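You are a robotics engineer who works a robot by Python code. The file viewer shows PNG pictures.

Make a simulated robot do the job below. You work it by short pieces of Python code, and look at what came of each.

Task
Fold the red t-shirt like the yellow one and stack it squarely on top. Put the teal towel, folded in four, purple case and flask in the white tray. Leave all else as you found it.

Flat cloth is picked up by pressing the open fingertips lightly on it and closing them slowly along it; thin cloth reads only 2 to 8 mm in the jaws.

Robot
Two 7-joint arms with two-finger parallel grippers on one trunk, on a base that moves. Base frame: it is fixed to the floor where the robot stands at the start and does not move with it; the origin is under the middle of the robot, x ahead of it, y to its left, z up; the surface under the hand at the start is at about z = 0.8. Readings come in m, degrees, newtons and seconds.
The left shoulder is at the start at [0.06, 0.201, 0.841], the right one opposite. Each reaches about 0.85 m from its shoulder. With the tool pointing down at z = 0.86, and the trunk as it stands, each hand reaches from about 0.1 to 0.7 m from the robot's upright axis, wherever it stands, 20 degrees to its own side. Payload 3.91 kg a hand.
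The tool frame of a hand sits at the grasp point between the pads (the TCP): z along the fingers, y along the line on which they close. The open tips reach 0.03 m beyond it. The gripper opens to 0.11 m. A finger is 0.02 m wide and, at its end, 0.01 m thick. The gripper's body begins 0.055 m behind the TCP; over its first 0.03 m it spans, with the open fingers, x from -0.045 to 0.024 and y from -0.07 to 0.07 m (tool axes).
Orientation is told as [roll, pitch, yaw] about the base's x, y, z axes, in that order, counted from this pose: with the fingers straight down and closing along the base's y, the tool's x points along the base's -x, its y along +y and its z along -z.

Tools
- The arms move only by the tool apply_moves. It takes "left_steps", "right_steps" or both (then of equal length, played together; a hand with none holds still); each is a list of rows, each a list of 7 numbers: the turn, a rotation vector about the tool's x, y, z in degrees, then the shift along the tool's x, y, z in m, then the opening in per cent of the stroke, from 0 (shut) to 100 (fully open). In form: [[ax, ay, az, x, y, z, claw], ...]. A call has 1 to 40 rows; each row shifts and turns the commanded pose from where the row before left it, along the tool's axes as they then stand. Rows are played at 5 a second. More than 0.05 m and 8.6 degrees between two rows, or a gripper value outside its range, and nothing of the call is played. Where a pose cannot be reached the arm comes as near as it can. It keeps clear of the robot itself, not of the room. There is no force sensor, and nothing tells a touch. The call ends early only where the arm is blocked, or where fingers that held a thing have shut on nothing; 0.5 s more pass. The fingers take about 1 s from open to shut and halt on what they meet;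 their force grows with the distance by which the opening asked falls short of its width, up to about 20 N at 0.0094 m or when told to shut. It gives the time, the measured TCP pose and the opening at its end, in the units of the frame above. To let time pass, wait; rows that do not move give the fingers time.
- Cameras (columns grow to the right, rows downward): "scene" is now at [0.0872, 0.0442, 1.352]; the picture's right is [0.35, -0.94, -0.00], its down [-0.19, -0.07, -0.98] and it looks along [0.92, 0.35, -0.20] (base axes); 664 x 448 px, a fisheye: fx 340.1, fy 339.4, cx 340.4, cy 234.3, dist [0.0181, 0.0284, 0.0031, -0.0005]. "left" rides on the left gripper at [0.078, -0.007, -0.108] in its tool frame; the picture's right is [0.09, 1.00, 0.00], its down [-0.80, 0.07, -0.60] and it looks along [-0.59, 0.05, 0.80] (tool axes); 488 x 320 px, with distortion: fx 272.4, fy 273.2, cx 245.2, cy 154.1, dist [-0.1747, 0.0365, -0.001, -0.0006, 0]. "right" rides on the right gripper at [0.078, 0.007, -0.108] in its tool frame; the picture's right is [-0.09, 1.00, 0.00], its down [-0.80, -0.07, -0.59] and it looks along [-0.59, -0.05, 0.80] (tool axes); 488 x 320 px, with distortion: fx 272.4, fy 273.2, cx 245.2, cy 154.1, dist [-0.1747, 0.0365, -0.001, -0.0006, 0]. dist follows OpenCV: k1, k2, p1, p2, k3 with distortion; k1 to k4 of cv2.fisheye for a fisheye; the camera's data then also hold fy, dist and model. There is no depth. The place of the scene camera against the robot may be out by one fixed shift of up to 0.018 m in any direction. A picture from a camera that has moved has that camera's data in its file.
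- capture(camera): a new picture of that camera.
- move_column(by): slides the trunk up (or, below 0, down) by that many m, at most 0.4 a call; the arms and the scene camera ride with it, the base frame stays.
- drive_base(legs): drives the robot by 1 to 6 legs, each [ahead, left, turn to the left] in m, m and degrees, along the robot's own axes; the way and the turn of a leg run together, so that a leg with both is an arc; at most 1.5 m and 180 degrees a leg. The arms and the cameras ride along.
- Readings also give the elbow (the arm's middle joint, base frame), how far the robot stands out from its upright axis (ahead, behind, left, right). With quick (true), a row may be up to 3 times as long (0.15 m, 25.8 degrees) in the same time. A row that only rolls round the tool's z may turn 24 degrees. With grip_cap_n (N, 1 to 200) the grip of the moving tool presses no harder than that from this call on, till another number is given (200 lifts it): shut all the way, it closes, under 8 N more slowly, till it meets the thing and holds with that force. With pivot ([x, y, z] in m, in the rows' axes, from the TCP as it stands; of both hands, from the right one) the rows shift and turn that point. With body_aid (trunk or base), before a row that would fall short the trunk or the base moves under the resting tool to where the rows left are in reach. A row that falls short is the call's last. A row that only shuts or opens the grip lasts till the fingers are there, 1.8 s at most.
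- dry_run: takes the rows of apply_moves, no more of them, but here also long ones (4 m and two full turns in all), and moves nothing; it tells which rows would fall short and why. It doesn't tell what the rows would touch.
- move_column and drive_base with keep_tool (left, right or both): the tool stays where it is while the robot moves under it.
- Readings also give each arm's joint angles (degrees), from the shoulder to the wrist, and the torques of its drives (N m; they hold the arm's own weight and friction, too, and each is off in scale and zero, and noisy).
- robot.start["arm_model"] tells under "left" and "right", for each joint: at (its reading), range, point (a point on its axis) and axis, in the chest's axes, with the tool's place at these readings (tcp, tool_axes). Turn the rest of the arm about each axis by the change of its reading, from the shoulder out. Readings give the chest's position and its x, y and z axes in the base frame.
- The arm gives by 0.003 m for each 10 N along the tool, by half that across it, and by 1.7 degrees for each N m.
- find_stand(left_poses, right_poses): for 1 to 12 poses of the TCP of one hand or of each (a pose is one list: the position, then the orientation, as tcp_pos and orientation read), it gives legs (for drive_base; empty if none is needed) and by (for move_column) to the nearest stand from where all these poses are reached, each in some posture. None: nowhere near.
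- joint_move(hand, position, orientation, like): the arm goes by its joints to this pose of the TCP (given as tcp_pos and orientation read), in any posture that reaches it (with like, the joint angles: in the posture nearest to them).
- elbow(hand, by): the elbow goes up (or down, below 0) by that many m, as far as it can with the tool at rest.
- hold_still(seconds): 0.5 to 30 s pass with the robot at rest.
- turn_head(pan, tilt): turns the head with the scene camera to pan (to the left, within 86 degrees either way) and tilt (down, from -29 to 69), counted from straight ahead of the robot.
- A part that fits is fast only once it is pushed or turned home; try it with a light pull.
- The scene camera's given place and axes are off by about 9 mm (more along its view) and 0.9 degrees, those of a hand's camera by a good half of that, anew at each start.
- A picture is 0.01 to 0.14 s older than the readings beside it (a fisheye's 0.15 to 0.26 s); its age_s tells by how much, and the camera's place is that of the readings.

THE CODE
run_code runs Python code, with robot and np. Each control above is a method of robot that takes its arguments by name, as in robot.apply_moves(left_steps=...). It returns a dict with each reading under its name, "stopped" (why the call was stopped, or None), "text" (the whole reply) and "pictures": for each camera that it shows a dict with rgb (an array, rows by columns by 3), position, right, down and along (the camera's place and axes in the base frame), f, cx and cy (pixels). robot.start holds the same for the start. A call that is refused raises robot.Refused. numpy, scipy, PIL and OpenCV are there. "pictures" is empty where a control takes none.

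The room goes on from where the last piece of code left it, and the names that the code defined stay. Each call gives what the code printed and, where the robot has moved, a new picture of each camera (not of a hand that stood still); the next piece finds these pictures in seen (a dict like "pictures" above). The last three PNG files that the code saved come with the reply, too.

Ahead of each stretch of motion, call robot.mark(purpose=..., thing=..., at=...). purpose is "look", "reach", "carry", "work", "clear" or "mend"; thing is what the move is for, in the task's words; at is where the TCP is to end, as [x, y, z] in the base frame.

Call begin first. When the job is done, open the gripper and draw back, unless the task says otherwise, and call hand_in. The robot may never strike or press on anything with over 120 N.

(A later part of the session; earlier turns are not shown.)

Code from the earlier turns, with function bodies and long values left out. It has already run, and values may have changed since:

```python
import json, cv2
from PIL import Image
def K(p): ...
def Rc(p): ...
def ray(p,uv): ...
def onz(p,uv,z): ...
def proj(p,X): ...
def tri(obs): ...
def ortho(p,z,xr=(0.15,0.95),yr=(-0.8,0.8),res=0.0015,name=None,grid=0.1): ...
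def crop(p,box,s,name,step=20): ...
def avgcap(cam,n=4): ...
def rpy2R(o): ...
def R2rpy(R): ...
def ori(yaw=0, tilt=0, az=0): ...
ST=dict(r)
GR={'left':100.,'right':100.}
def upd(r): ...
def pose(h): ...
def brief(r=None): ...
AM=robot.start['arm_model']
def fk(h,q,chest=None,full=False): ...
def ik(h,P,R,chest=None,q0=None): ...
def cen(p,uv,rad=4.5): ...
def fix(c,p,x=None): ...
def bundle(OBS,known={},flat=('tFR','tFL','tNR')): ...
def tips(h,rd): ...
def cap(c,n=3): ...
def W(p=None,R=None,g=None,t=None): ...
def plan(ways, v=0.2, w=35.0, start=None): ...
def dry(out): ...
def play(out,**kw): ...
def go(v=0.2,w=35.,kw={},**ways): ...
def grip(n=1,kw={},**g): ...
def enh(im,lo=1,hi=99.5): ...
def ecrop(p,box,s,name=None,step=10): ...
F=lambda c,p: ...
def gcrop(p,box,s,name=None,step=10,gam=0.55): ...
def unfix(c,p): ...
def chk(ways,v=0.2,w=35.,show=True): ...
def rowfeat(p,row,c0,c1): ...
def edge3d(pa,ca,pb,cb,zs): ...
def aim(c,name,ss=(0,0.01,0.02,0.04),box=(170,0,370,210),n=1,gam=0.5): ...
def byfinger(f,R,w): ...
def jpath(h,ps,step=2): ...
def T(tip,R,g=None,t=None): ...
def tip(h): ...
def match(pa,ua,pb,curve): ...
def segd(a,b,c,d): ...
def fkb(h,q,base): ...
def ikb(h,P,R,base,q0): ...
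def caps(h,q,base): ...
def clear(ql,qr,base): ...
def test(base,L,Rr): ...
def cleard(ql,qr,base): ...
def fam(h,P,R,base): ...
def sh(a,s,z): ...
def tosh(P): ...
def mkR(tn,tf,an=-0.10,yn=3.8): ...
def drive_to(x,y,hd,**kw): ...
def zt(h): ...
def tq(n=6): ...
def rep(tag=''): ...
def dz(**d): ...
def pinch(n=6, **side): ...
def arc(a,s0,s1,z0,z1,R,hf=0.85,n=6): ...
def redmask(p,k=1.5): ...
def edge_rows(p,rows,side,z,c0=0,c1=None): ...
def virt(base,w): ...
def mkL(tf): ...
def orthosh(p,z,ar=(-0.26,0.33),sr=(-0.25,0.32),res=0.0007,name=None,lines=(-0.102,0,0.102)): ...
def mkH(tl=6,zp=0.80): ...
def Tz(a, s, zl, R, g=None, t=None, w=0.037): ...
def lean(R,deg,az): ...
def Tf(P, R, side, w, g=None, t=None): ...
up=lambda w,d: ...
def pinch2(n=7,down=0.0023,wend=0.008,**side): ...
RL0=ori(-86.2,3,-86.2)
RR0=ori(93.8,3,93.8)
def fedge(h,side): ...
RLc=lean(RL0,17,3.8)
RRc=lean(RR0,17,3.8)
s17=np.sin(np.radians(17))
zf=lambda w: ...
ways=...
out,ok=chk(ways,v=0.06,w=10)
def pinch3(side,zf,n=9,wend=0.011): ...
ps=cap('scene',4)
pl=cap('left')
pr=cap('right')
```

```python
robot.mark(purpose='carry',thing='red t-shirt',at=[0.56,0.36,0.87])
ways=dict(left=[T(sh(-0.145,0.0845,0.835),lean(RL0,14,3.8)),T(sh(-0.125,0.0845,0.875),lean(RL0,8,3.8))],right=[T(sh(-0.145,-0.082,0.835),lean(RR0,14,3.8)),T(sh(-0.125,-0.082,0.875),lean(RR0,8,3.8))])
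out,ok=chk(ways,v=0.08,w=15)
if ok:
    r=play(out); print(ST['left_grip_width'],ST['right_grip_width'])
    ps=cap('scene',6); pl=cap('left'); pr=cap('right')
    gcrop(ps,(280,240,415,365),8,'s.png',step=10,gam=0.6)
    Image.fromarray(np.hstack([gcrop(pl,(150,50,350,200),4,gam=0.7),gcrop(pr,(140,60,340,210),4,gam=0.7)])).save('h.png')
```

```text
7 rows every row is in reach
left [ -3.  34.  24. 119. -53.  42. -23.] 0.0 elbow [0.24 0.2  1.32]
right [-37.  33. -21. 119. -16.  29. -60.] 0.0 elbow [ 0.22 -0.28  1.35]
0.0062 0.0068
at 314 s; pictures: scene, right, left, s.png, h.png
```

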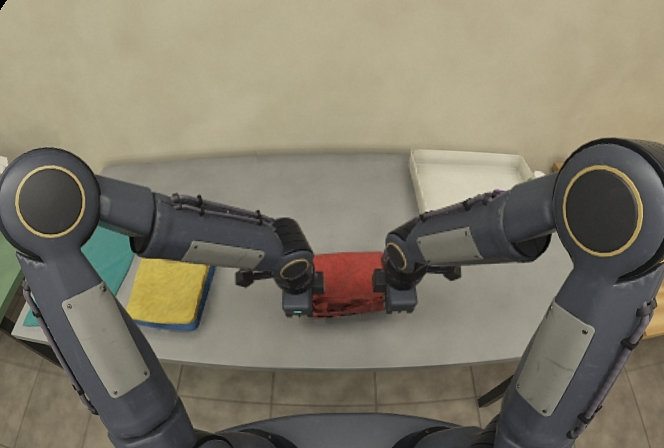

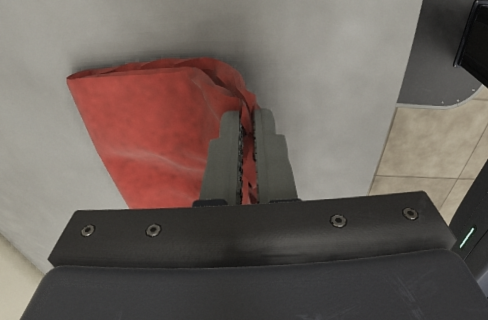

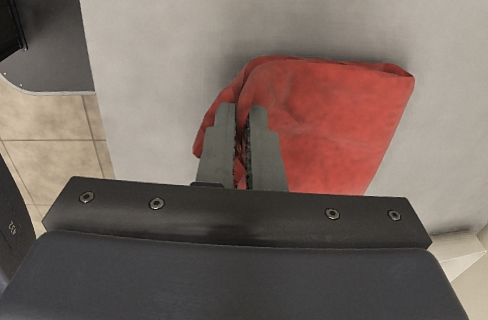

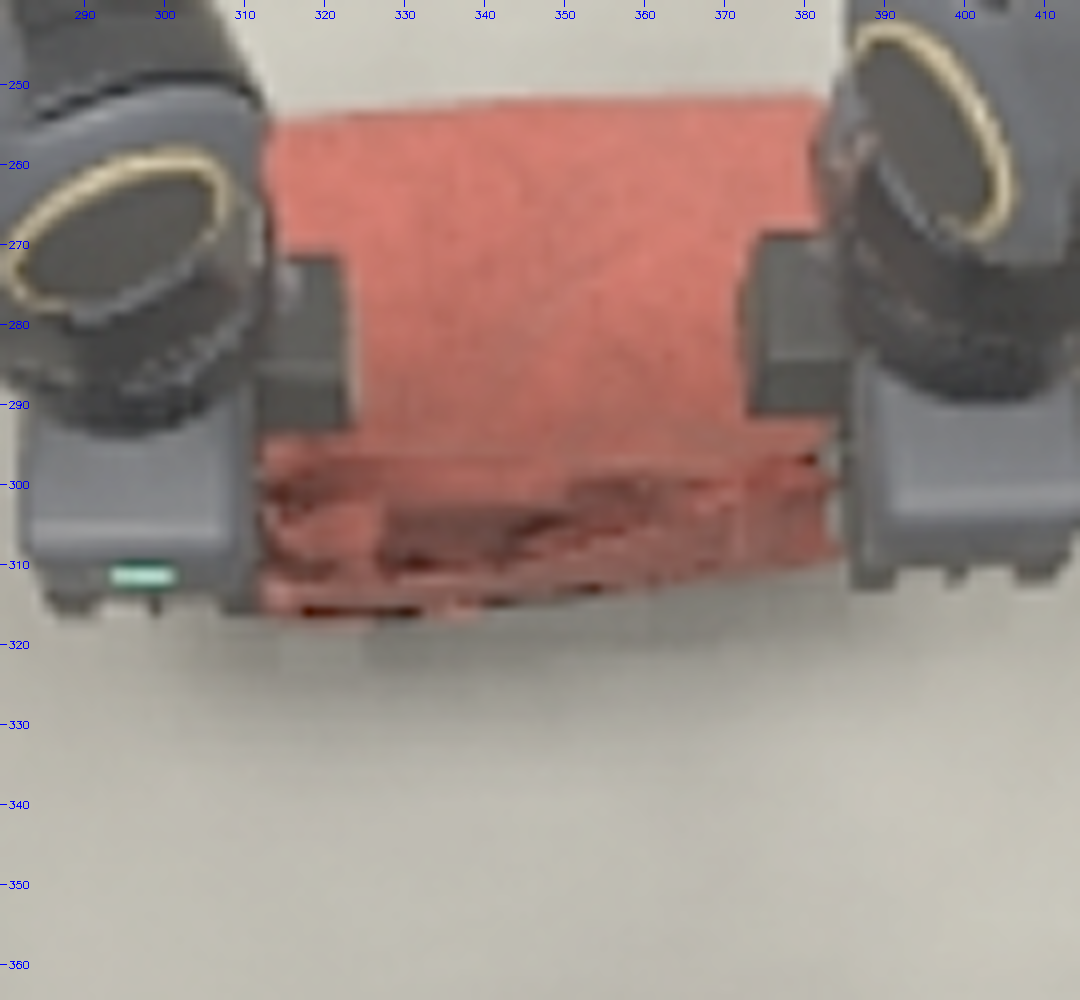

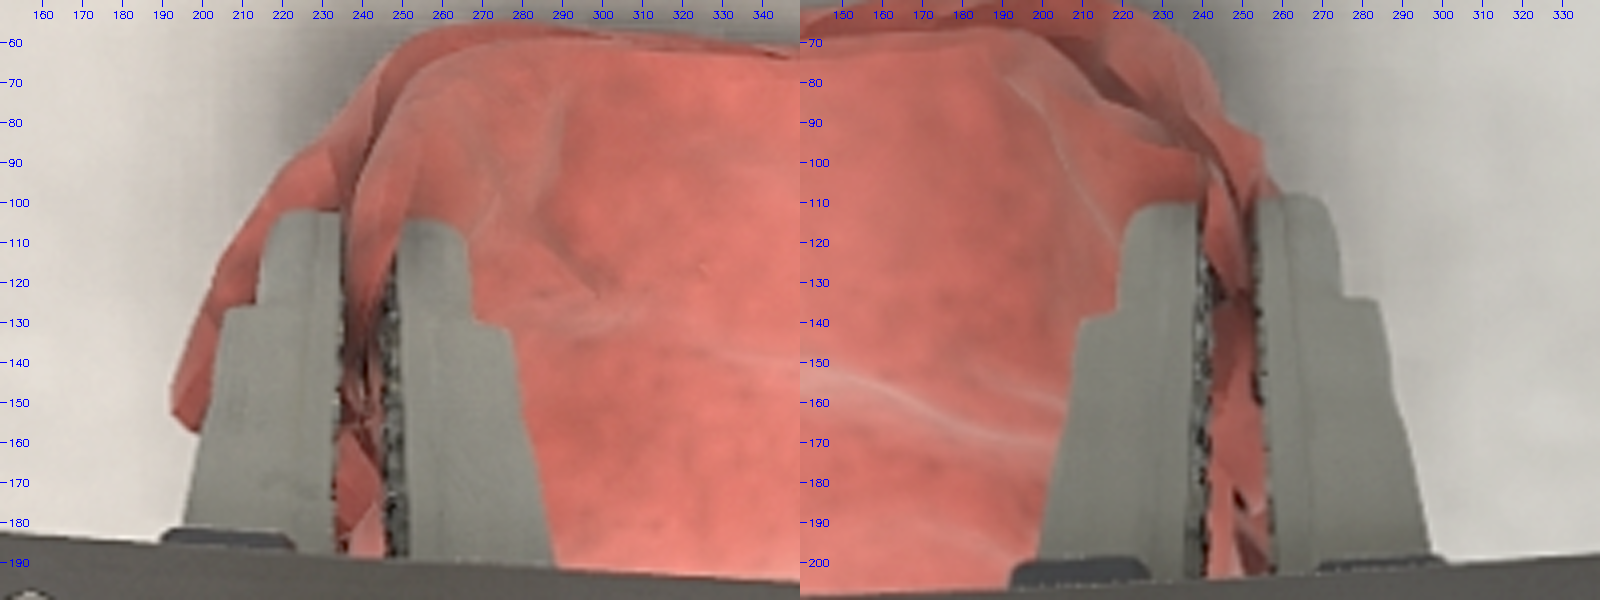

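```python
ways=dict(left=[T(sh(-0.09,0.0845,0.95),lean(RL0,3,3.8)),T(sh(-0.07,0.0845,1.01),RL0),T(sh(-0.08,0.0845,1.065),RL0)],
          right=[T(sh(-0.09,-0.082,0.95),lean(RR0,3,3.8)),T(sh(-0.07,-0.082,1.01),RR0),T(sh(-0.08,-0.082,1.065),RR0)])
out,ok=chk(ways,v=0.11,w=15)
if ok:
    r=play(out); print(ST['left_grip_width'],ST['right_grip_width']); brief(r)
    ps=cap('scene',6); pl=cap('left'); pr=cap('right')
    gcrop(ps,(270,190,425,345),6,'s.png',step=10,gam=0.6)
    Image.fromarray(np.hstack([gcrop(pl,(150,10,350,200),4,gam=0.7),gcrop(pr,(140,20,340,210),4,gam=0.7)])).save('h.png')
```

```text
12 rows every row is in reach
left [ -6.  27.  29.  87. -27.  81. -48.] 0.0 elbow [0.21 0.2  1.34]
right [-35.  24. -14.  87. -11.  76. -66.] 0.0 elbow [ 0.19 -0.32  1.37]
0.0044 0.0068
left [0.449, 0.0002, 1.0945] [-0.1, -2.9, -86.3] w 0.0044 q [-6.3, 26.5, 28.8, 87.0, -27.1, 80.7, -48.2]
right [0.4592, -0.1683, 1.095] [-0.2, -2.8, 93.9] w 0.0068 q [-34.9, 23.5, -13.7, 87.6, -10.9, 76.1, -66.1]
t 316.9 base [0.0084, -0.0981, 2.6] chest [0.0095, -0.0963, 1.0507]
at 319 s; pictures: scene, right, left, s.png, h.png
```

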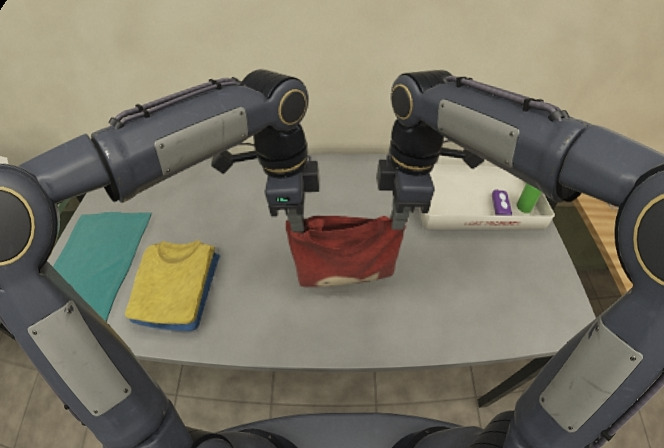

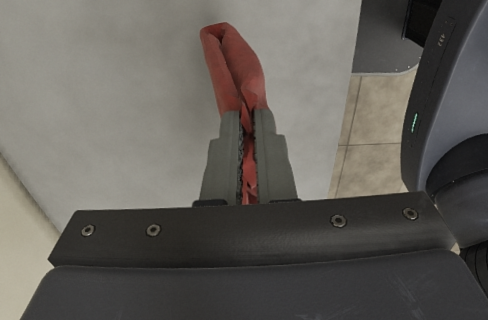

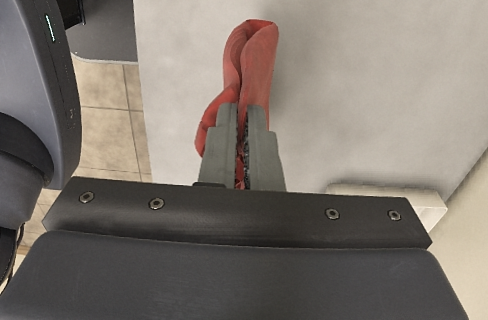

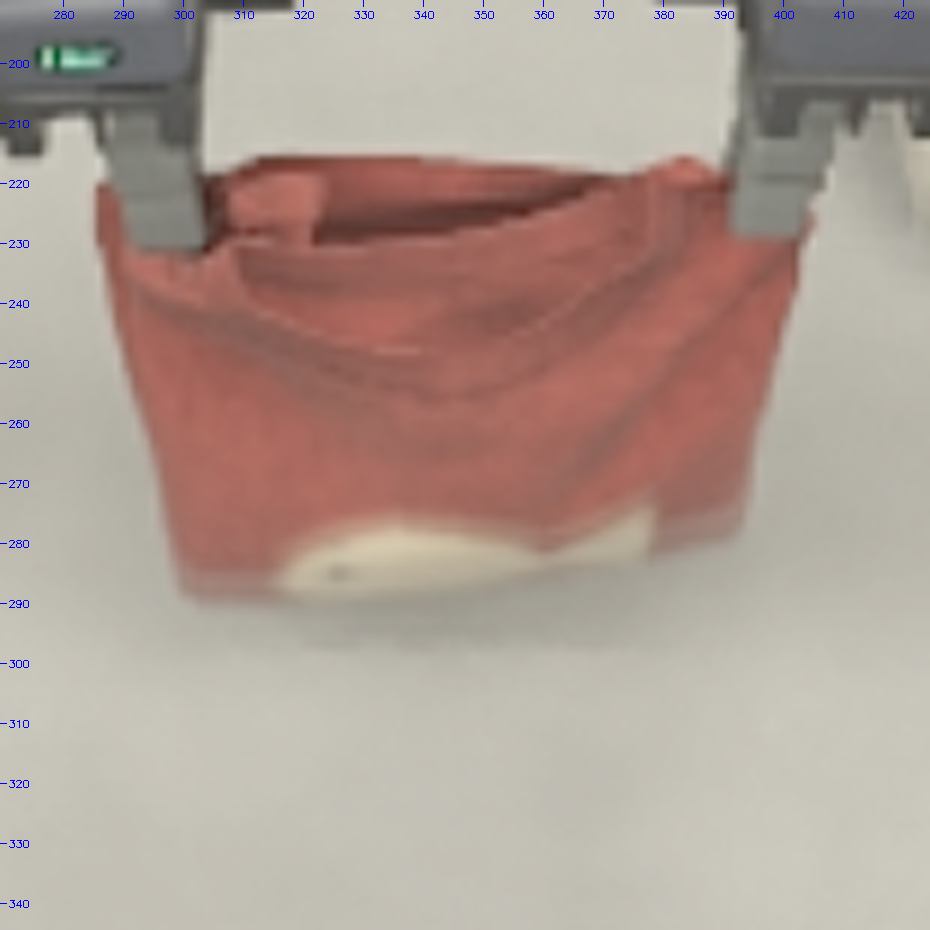

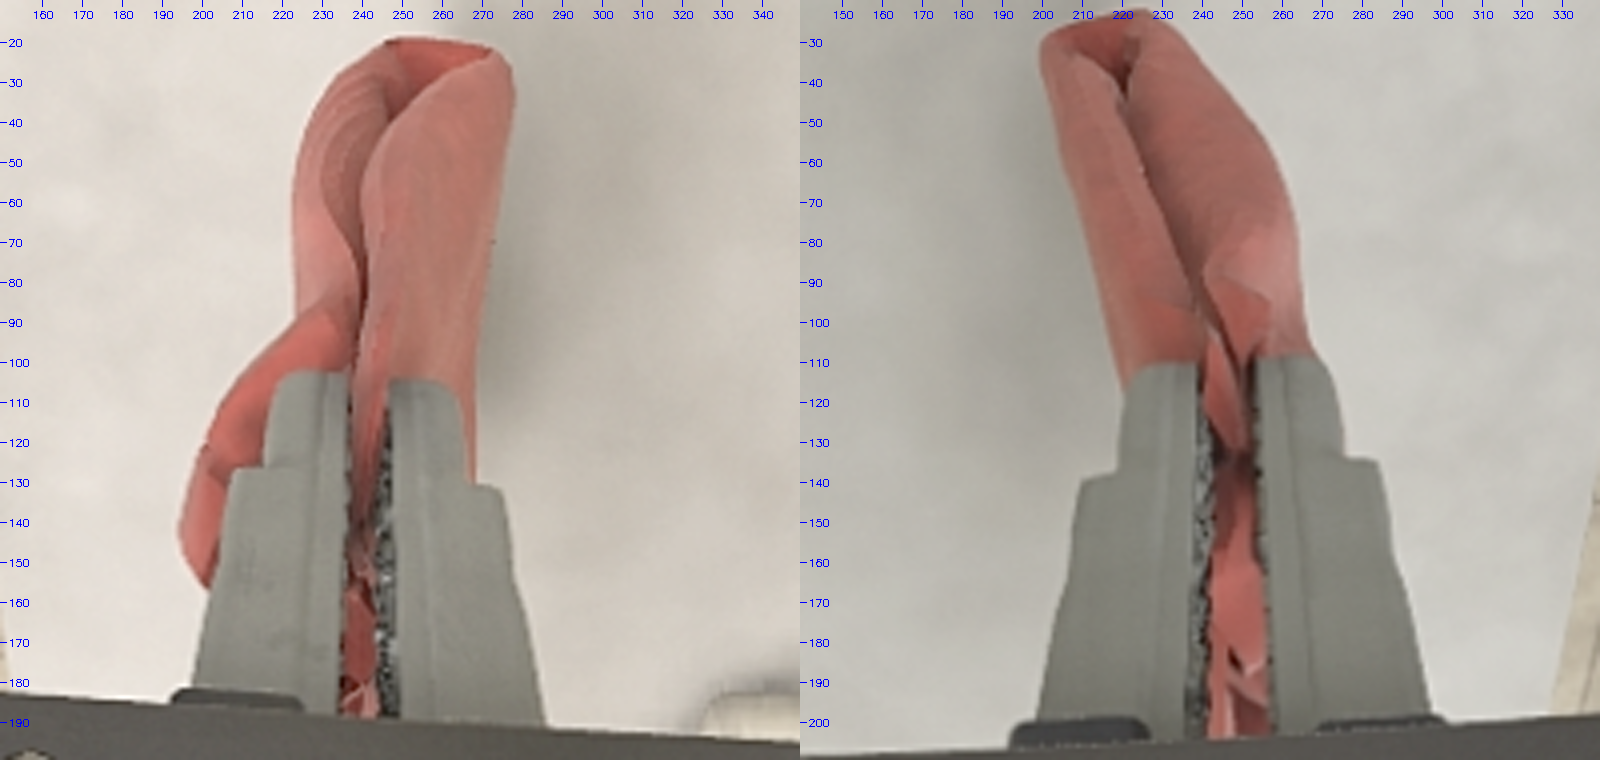

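```python
print('L',tri([(ps,(299.5,288.5)),(pl,(247,20))]),tip('left'))
print('R',tri([(ps,(393.5,278.5)),(pr,(226,22))]),tip('right'))
ortho(ps,0.826,xr=(0.25,0.70),yr=(0.15,0.60),res=0.0006,name='o.png',grid=0.05)
```

```text
L (array([0.4523, 0.0146, 0.857 ]), [0.0033017947098544827, 0.0033017947098545235]) [ 0.449  -0.0013  1.0645]
R (array([ 0.48  , -0.1835,  0.8656]), [0.004279382450914383, 0.004279382450914383]) [ 0.4592 -0.1668  1.065 ]
at 319 s; pictures: o.png
```

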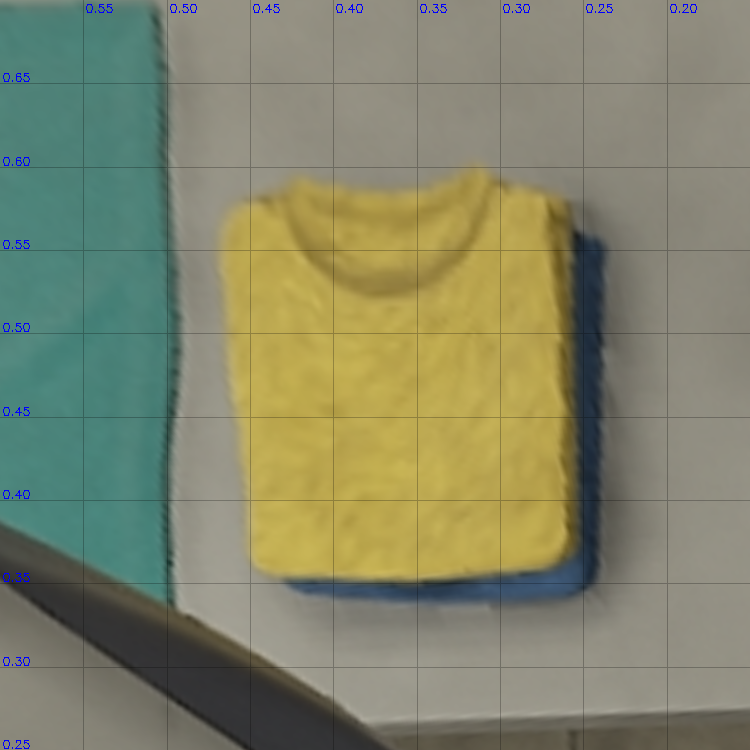

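```python
robot.mark(purpose='carry',thing='red t-shirt',at=[0.56,0.45,0.87])
r=drive_to(-0.025,0.340,2.6); brief(r)
ps=cap('scene',3); pl=cap('left',2); pr=cap('right',2)
gcrop(ps,(270,190,425,345),6,'s.png',step=10,gam=0.6)
Image.fromarray(cv2.resize(np.hstack([pl['rgb'],pr['rgb']]),None,fx=1.5,fy=1.5,interpolation=cv2.INTER_CUBIC)).save('h.png')
```

```text
left [0.4121, 0.4363, 1.0942] [-0.2, -2.9, -85.9] w 0.0044 q [-6.3, 26.5, 28.8, 87.1, -27.1, 80.7, -48.2]
right [0.4238, 0.2679, 1.0948] [-0.2, -2.8, 94.4] w 0.0068 q [-34.9, 23.6, -13.7, 87.6, -10.9, 76.0, -66.1]
t 321.7 base [-0.0254, 0.3344, 3.3] chest [-0.0266, 0.3363, 1.0506]
at 322 s; pictures: scene, right, left, s.png, h.png
```

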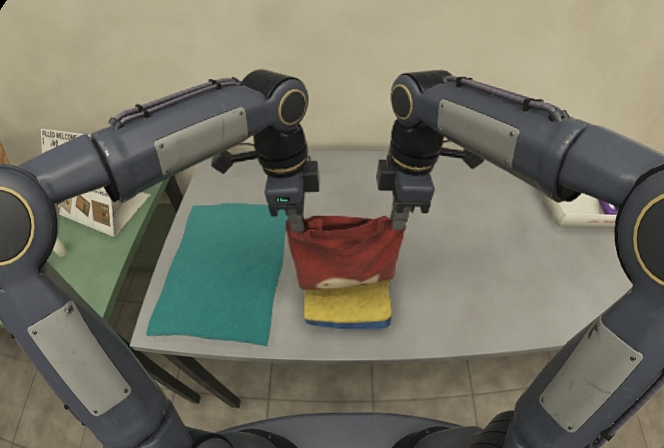

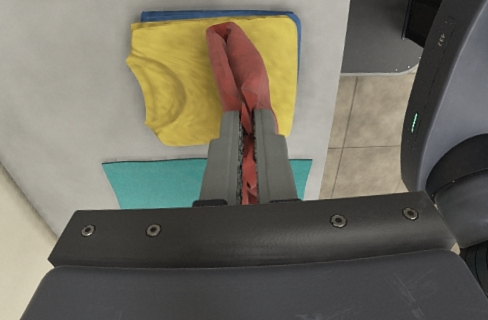

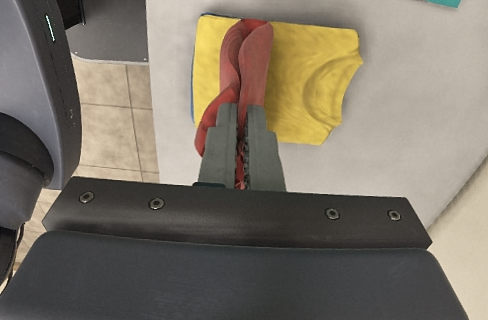

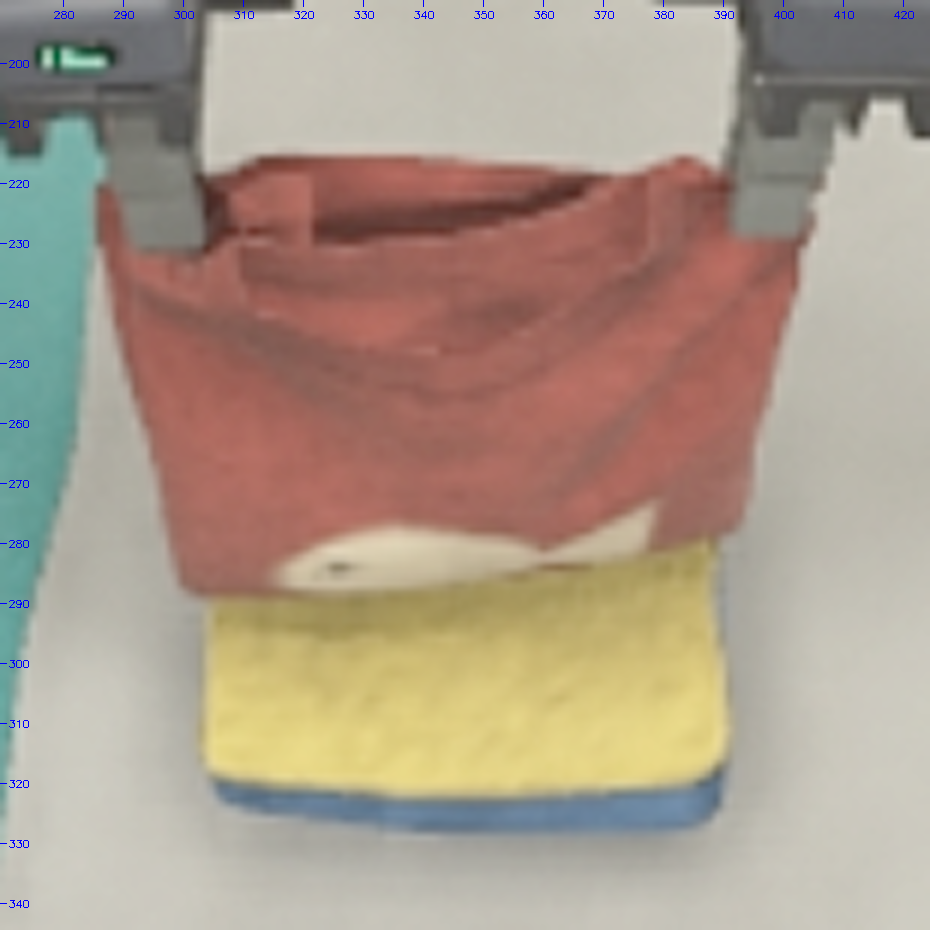

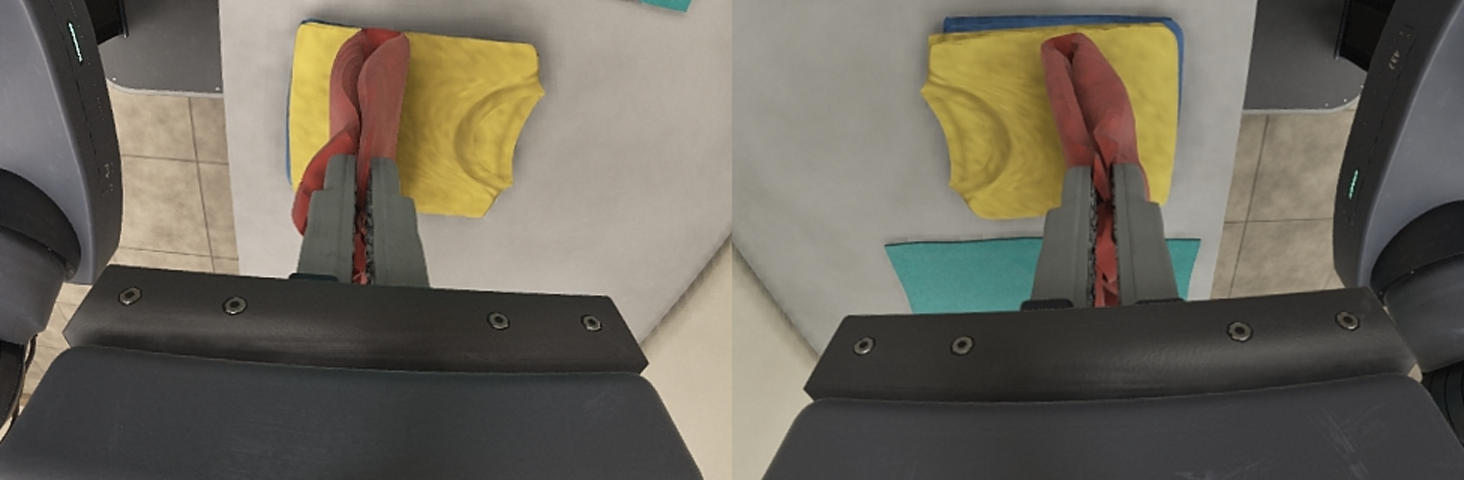

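```python
print('tipL',tri([(pl,(362.5,63)),(pr,(145,123))])); print('tipR',tri([(pl,(341,124)),(pr,(126,61))]))
a=ortho(pl,0.826,xr=(0.30,0.65),yr=(0.20,0.52),res=0.0005,grid=0.05); b=ortho(pr,0.826,xr=(0.30,0.65),yr=(0.20,0.52),res=0.0005,grid=0.05)
Image.fromarray(np.hstack([a,b])).save('o.png')
print('L',tri([(ps,(299.5,287)),(pl,(245,20))]),tip('left'))
print('R',tri([(ps,(393.5,277)),(pr,(229,22))]),tip('right'))
```

```text
tipL (array([0.5905, 0.4166, 0.8334]), [0.0019504220902295671, 0.0019504220902293531])
tipR (array([0.5962, 0.3112, 0.8341]), [0.002141420166167656, 0.002141420166167664])
L (array([0.4135, 0.4506, 0.865 ]), [0.0018936242357029493, 0.0018936242357027746]) [0.4121 0.4348 1.0642]
R (array([0.4418, 0.2522, 0.8741]), [0.0023365405336716718, 0.002336540533671679]) [0.4238 0.2694 1.0648]
at 322 s; pictures: o.png
```

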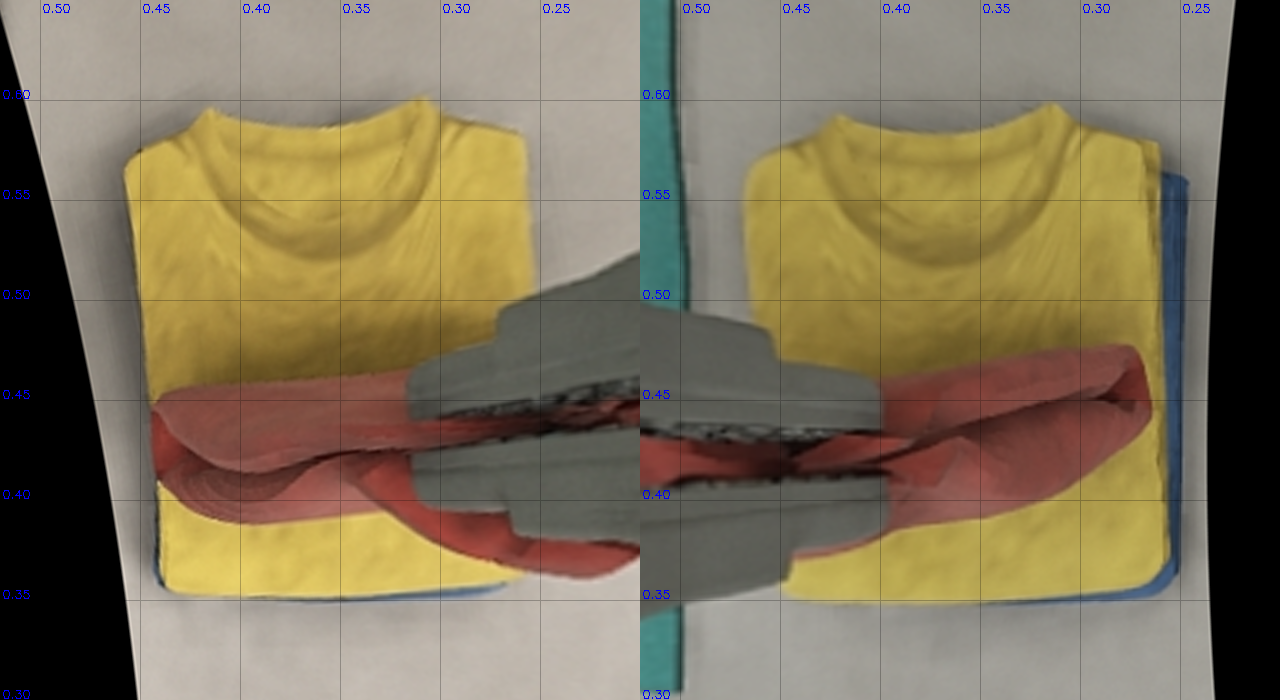

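```python
OY=np.array([0.350,0.3505,0]); ay=np.radians(3.1); UY=np.array([np.cos(ay),np.sin(ay),0]); VY=np.array([-np.sin(ay),np.cos(ay),0])
def ye(u,v,z): return OY+u*UY+v*VY+[0,0,z]
def toye(P): P=np.array(P,float).reshape(-1,3); return np.c_[(P-OY)@UY,(P-OY)@VY]
def orthoye(p,z,name=None,ur=(-0.06,0.30),vr=(-0.17,0.17),res=0.0005):
    A,S_=np.meshgrid(np.arange(ur[1],ur[0],-res),np.arange(vr[1],vr[0],-res),indexing='ij')
    P=OY+A.reshape(-1,1)*UY+S_.reshape(-1,1)*VY+[0,0,z]; u=proj(p,P).astype(np.float32)
    im=cv2.remap(np.ascontiguousarray(p['rgb']),u[:,0].reshape(A.shape),u[:,1].reshape(A.shape),cv2.INTER_CUBIC)
    im=((im/255.)**0.75*255).astype(np.uint8)
    px=lambda u_,v_:(int((vr[1]-v_)/res),int((ur[1]-u_)/res))
    out=[(0.005,0.094),(0.221,0.099),(0.234,0.072),(0.244,0.053),(0.234,0.0),(0.244,-0.053),(0.234,-0.072),(0.224,-0.099),(0.005,-0.094),(0.0,0.0),(0.005,0.094)]
    for a,b in zip(out,out[1:]):
        n=max(2,int(np.hypot(a[0]-b[0],a[1]-b[1])/0.005))
        for t in np.linspace(0,1,n): cv2.circle(im,px(a[0]+t*(b[0]-a[0]),a[1]+t*(b[1]-a[1])),1,(0,255,255),-1)
    for a in np.arange(np.ceil(ur[0]/.05)*.05,ur[1],.05):
        r_=px(a,0)[1]; cv2.line(im,(0,r_),(10,r_),(0,0,255),1); cv2.putText(im,'%.2f'%a,(12,r_+4),0,0.4,(0,0,255),1)
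    for s in np.arange(np.ceil(vr[0]/.05)*.05,vr[1],.05):
        c=px(0,s)[0]; cv2.line(im,(c,0),(c,10),(0,0,255),1); cv2.putText(im,'%.2f'%s,(c-15,22),0,0.4,(0,0,255),1)
    if name: Image.fromarray(im).save(name)
    return im
RLy=ori(-89,3,-89); RRy=ori(91,3,91)
def lay(pts):
    return dict(left=[T(ye(ul,0.081,zl),lean(RLy,tl,183),t=t) for ul,zl,ur,zr,tl,t in pts],right=[T(ye(ur,-0.084,zr),lean(RRy,tl,183),t=t) for ul,zl,ur,zr,tl,t in pts])
P1=[(0.010,1.066,-0.012,1.060,0,1.0),(-0.003,1.046,-0.026,1.038,0,0.8),(0.010,1.022,-0.012,1.014,0,0.5),(0.058,0.992,0.037,0.985,2,None),(0.118,0.944,0.097,0.938,6,None)]
P2=[(0.186,0.880,0.166,0.876,12,None),(0.224,0.852,0.203,0.850,16,None)]
out,ok=chk(lay(P1+P2),v=0.09,w=20)
out,ok2=chk(lay(P1),v=0.09,w=20,show=False)
if ok and ok2:
    r=play(out); print(ST['left_grip_width'],ST['right_grip_width'],toye(tip('left')),toye(tip('right')))
    ps=cap('scene',4); pl=cap('left',2); pr=cap('right',2)
    Image.fromarray(np.hstack([orthoye(p,0.836) for p in (pl,ps,pr)])).save('o.png')
```

```text
30 rows every row is in reach
left [ -5.  75.  21.  36. -32.  92. -70.] 0.0 elbow [0.35 0.56 1.14]
right [-14.  68. -10.  48.  -5.  83. -75.] 0.0 elbow [0.35 0.18 1.2 ]
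22 rows every row is in reach
0.0044 0.0068 [[0.1185 0.0806]] [[ 0.097  -0.0843]]
at 327 s; pictures: scene, right, left
```

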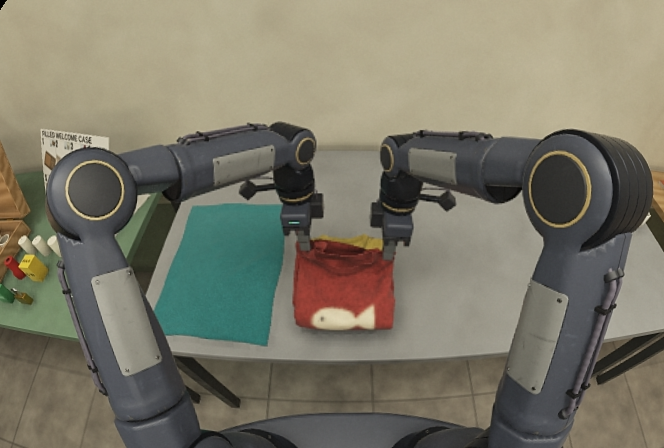

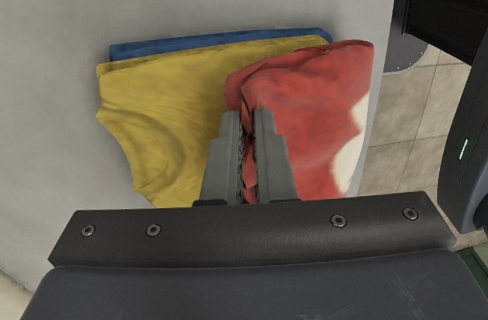

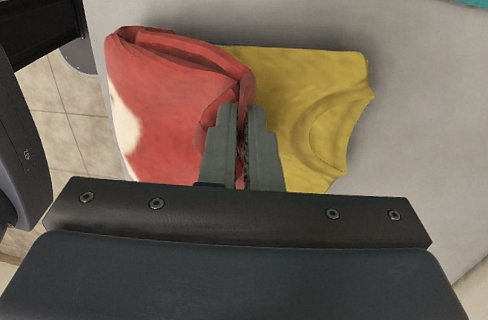

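```python
Image.fromarray(np.hstack([orthoye(p,0.842,ur=(-0.08,0.28),vr=(-0.15,0.15),res=0.0006) for p in (pl,ps,pr)])).save('o2.png')
```

```text
at 327 s; pictures: o2.png
```

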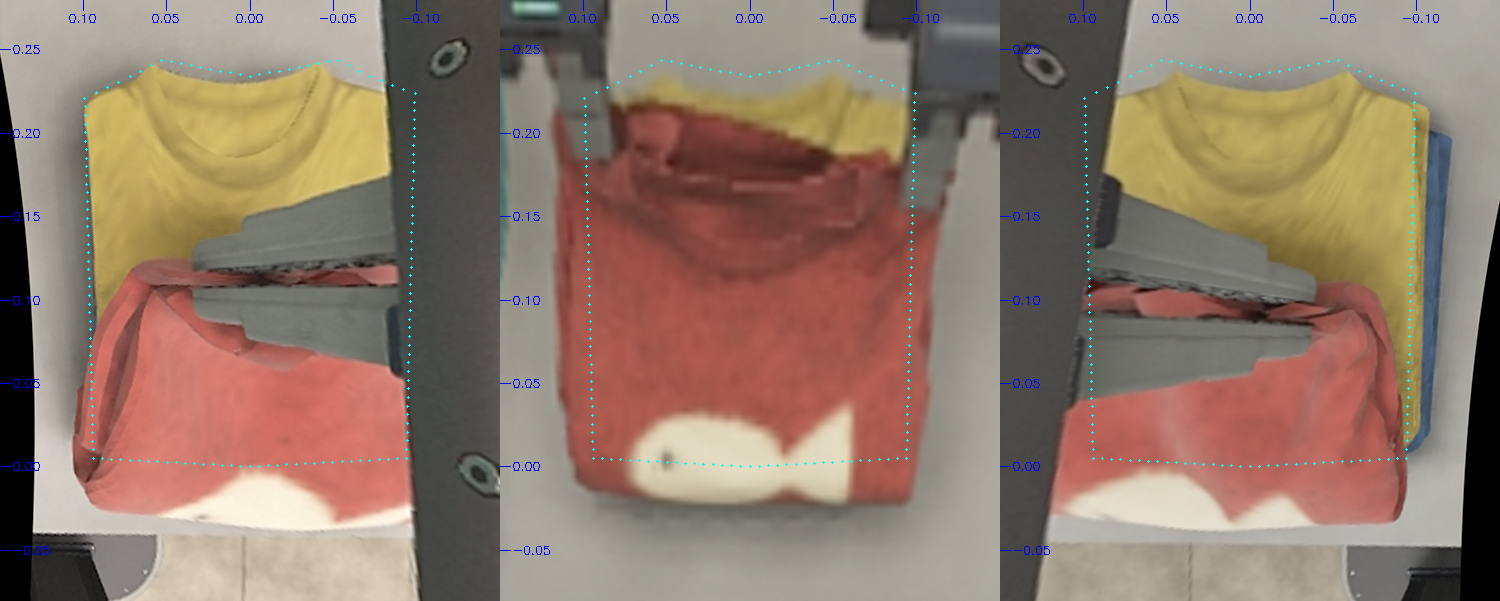

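```python
def lay(pts,vl=0.078,vr=-0.087):
    return dict(left=[T(ye(ul,vl,zl),lean(RLy,tl,183),t=t) for ul,zl,ur,zr,tl,t in pts],right=[T(ye(ur,vr,zr),lean(RRy,tl,183),t=t) for ul,zl,ur,zr,tl,t in pts])
P2=[(0.160,0.946,0.141,0.941,9,None),(0.196,0.905,0.177,0.902,13,None)]
out,ok=chk(lay(P2),v=0.07,w=20)
if ok:
    r=play(out); print(ST['left_grip_width'],ST['right_grip_width'],toye(tip('left')),toye(tip('right')))
    ps=cap('scene',4); pl=cap('left',2); pr=cap('right',2)
    Image.fromarray(np.hstack([orthoye(p,0.840,ur=(-0.08,0.28),vr=(-0.15,0.15),res=0.0006) for p in (pl,ps,pr)])).save('o3.png')
```

```text
10 rows every row is in reach
left [ -5.  63.  22.  52. -31.  87. -64.] 0.0 elbow [0.32 0.58 1.2 ]
right [-18.  57. -12.  61.  -4.  79. -74.] 0.0 elbow [0.31 0.17 1.25]
0.0044 0.0068 [[0.1958 0.0781]] [[ 0.1767 -0.0873]]
at 330 s; pictures: scene, right, left, o3.png
```

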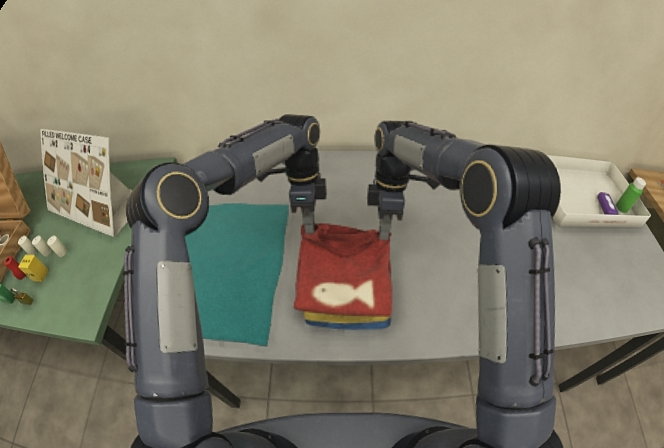

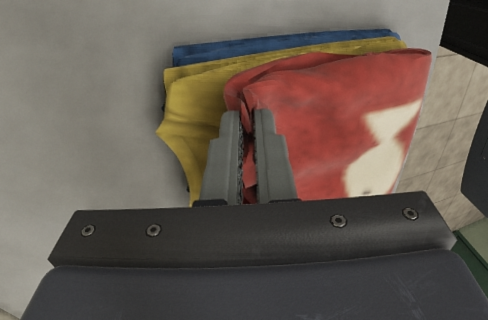

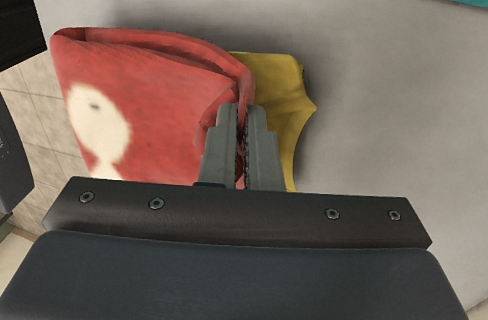

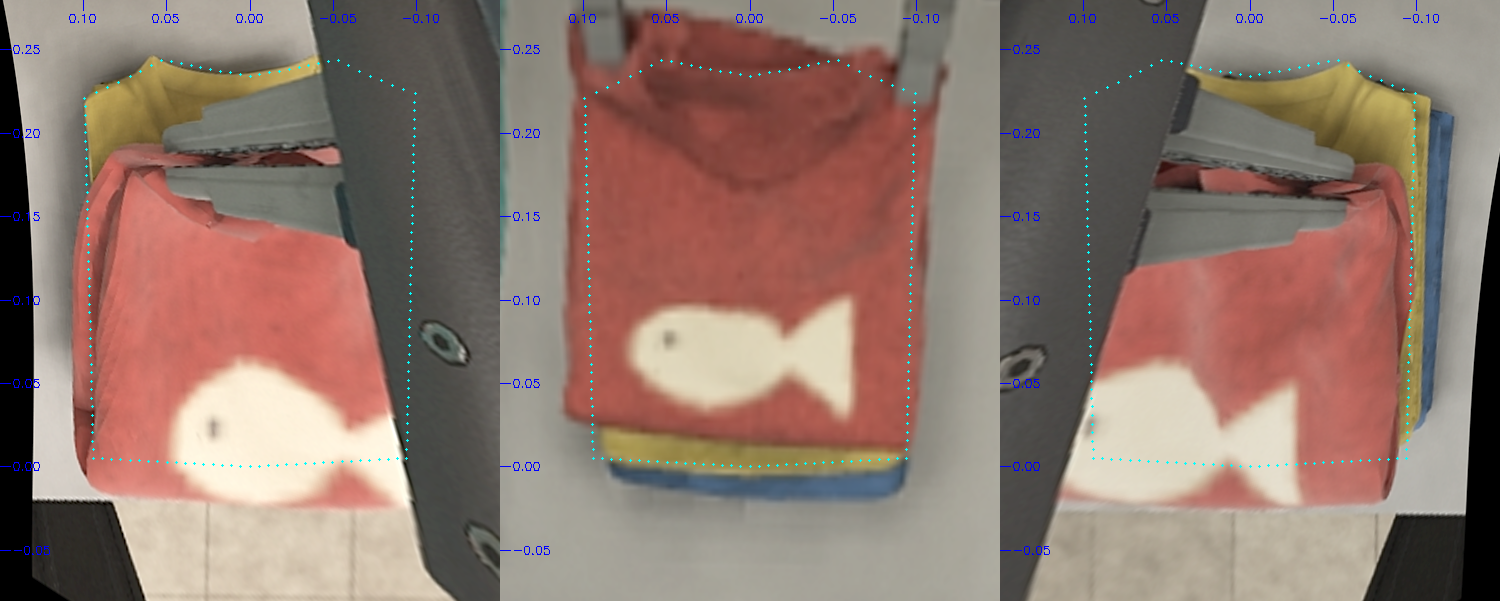

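```python
P3=[(0.209,0.874,0.195,0.873,16,None),(0.213,0.851,0.202,0.851,18,0.5)]
out,ok=chk(lay(P3),v=0.06,w=20)
if ok:
    r=play(out); rep(); print(ST['left_grip_width'],ST['right_grip_width'],toye(tip('left')),toye(tip('right')))
    ps=cap('scene',4); pl=cap('left',2); pr=cap('right',2)
    Image.fromarray(np.hstack([orthoye(p,0.845,ur=(-0.08,0.28),vr=(-0.15,0.15),res=0.0006) for p in (pl,ps,pr)])).save('o4.png')
```

```text
8 rows every row is in reach
left [ -5.  74.  20.  38. -30.  92. -69.] 0.0 elbow [0.35 0.56 1.15]
right [-14.  70. -11.  46.  -3.  86. -76.] 0.0 elbow [0.35 0.19 1.19]
 l z=0.8517 tq=[-6.17, -16.17, 1.79, -3.34, 0.02, 0.22] r z=0.8515 tq=[-5.48, -15.99, 0.71, -4.1, 0.01, 0.25]
0.0047 0.0078 [[0.2139 0.0779]] [[ 0.2026 -0.0863]]
at 332 s; pictures: scene, right, left, o4.png
```

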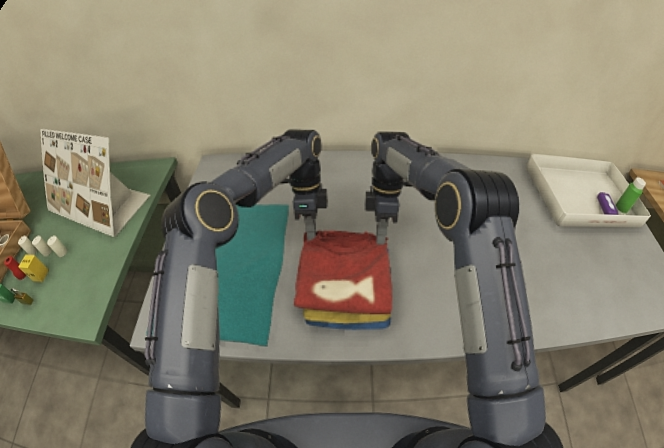

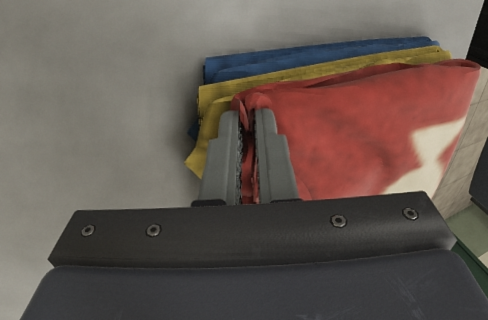

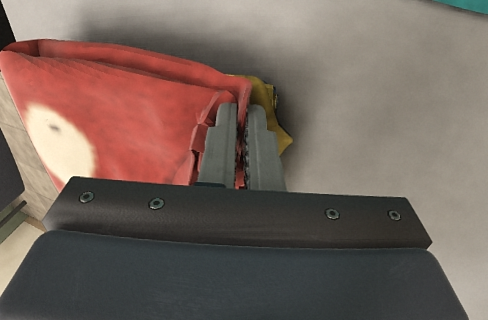

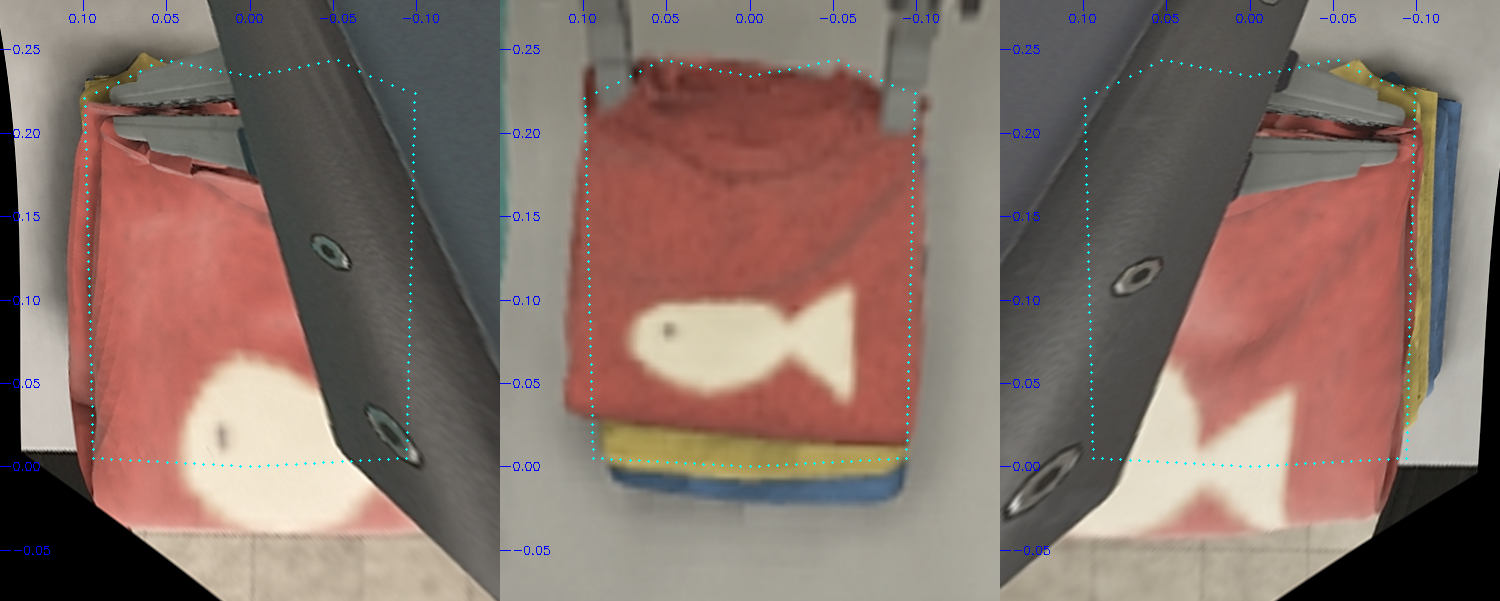

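```python
nl=fedge('left',-1); nr=fedge('right',+1); RLe=pose('left')[1]; RRe=pose('right')[1]
Z=np.array([0,0,1.])
def rel(n,R,side,vv):
    return [Tf(n+0.002*UY+0.003*Z,R,side,0.024,22,0.7),Tf(n+0.012*UY+0.009*Z,R,side,0.028,26,0.4),Tf(n+0.024*UY+0.030*Z,R,side,0.033,30,0.4),Tf(n+0.02*UY+0.09*Z+vv*VY,lean(R,8,3),side,0.04,36)]
ways=dict(left=rel(nl,RLe,-1,0.015),right=rel(nr,RRe,+1,-0.015))
out,ok=chk(ways,v=0.10,w=20)
if ok:
    robot.mark(purpose='clear',thing='red t-shirt',at=[float(x) for x in ways['left'][-1]['p']])
    r=play(out)
    ps=cap('scene',4); pl=cap('left',2); pr=cap('right',2)
    Image.fromarray(np.hstack([orthoye(p,0.852,ur=(-0.08,0.28),vr=(-0.15,0.15),res=0.0006) for p in (pl,ps,pr)])).save('o5.png')
    gcrop(ps,(280,215,410,340),8,'s.png',step=10,gam=0.7)
```

```text
13 rows every row is in reach
left [ -8.  69.  19.  29. -31.  97. -73.] 0.0 elbow [0.33 0.56 1.18]
right [-15.  64. -11.  39.  -5.  90. -77.] 0.0 elbow [0.34 0.18 1.22]
at 340 s; pictures: scene, right, left, o5.png, s.png
```

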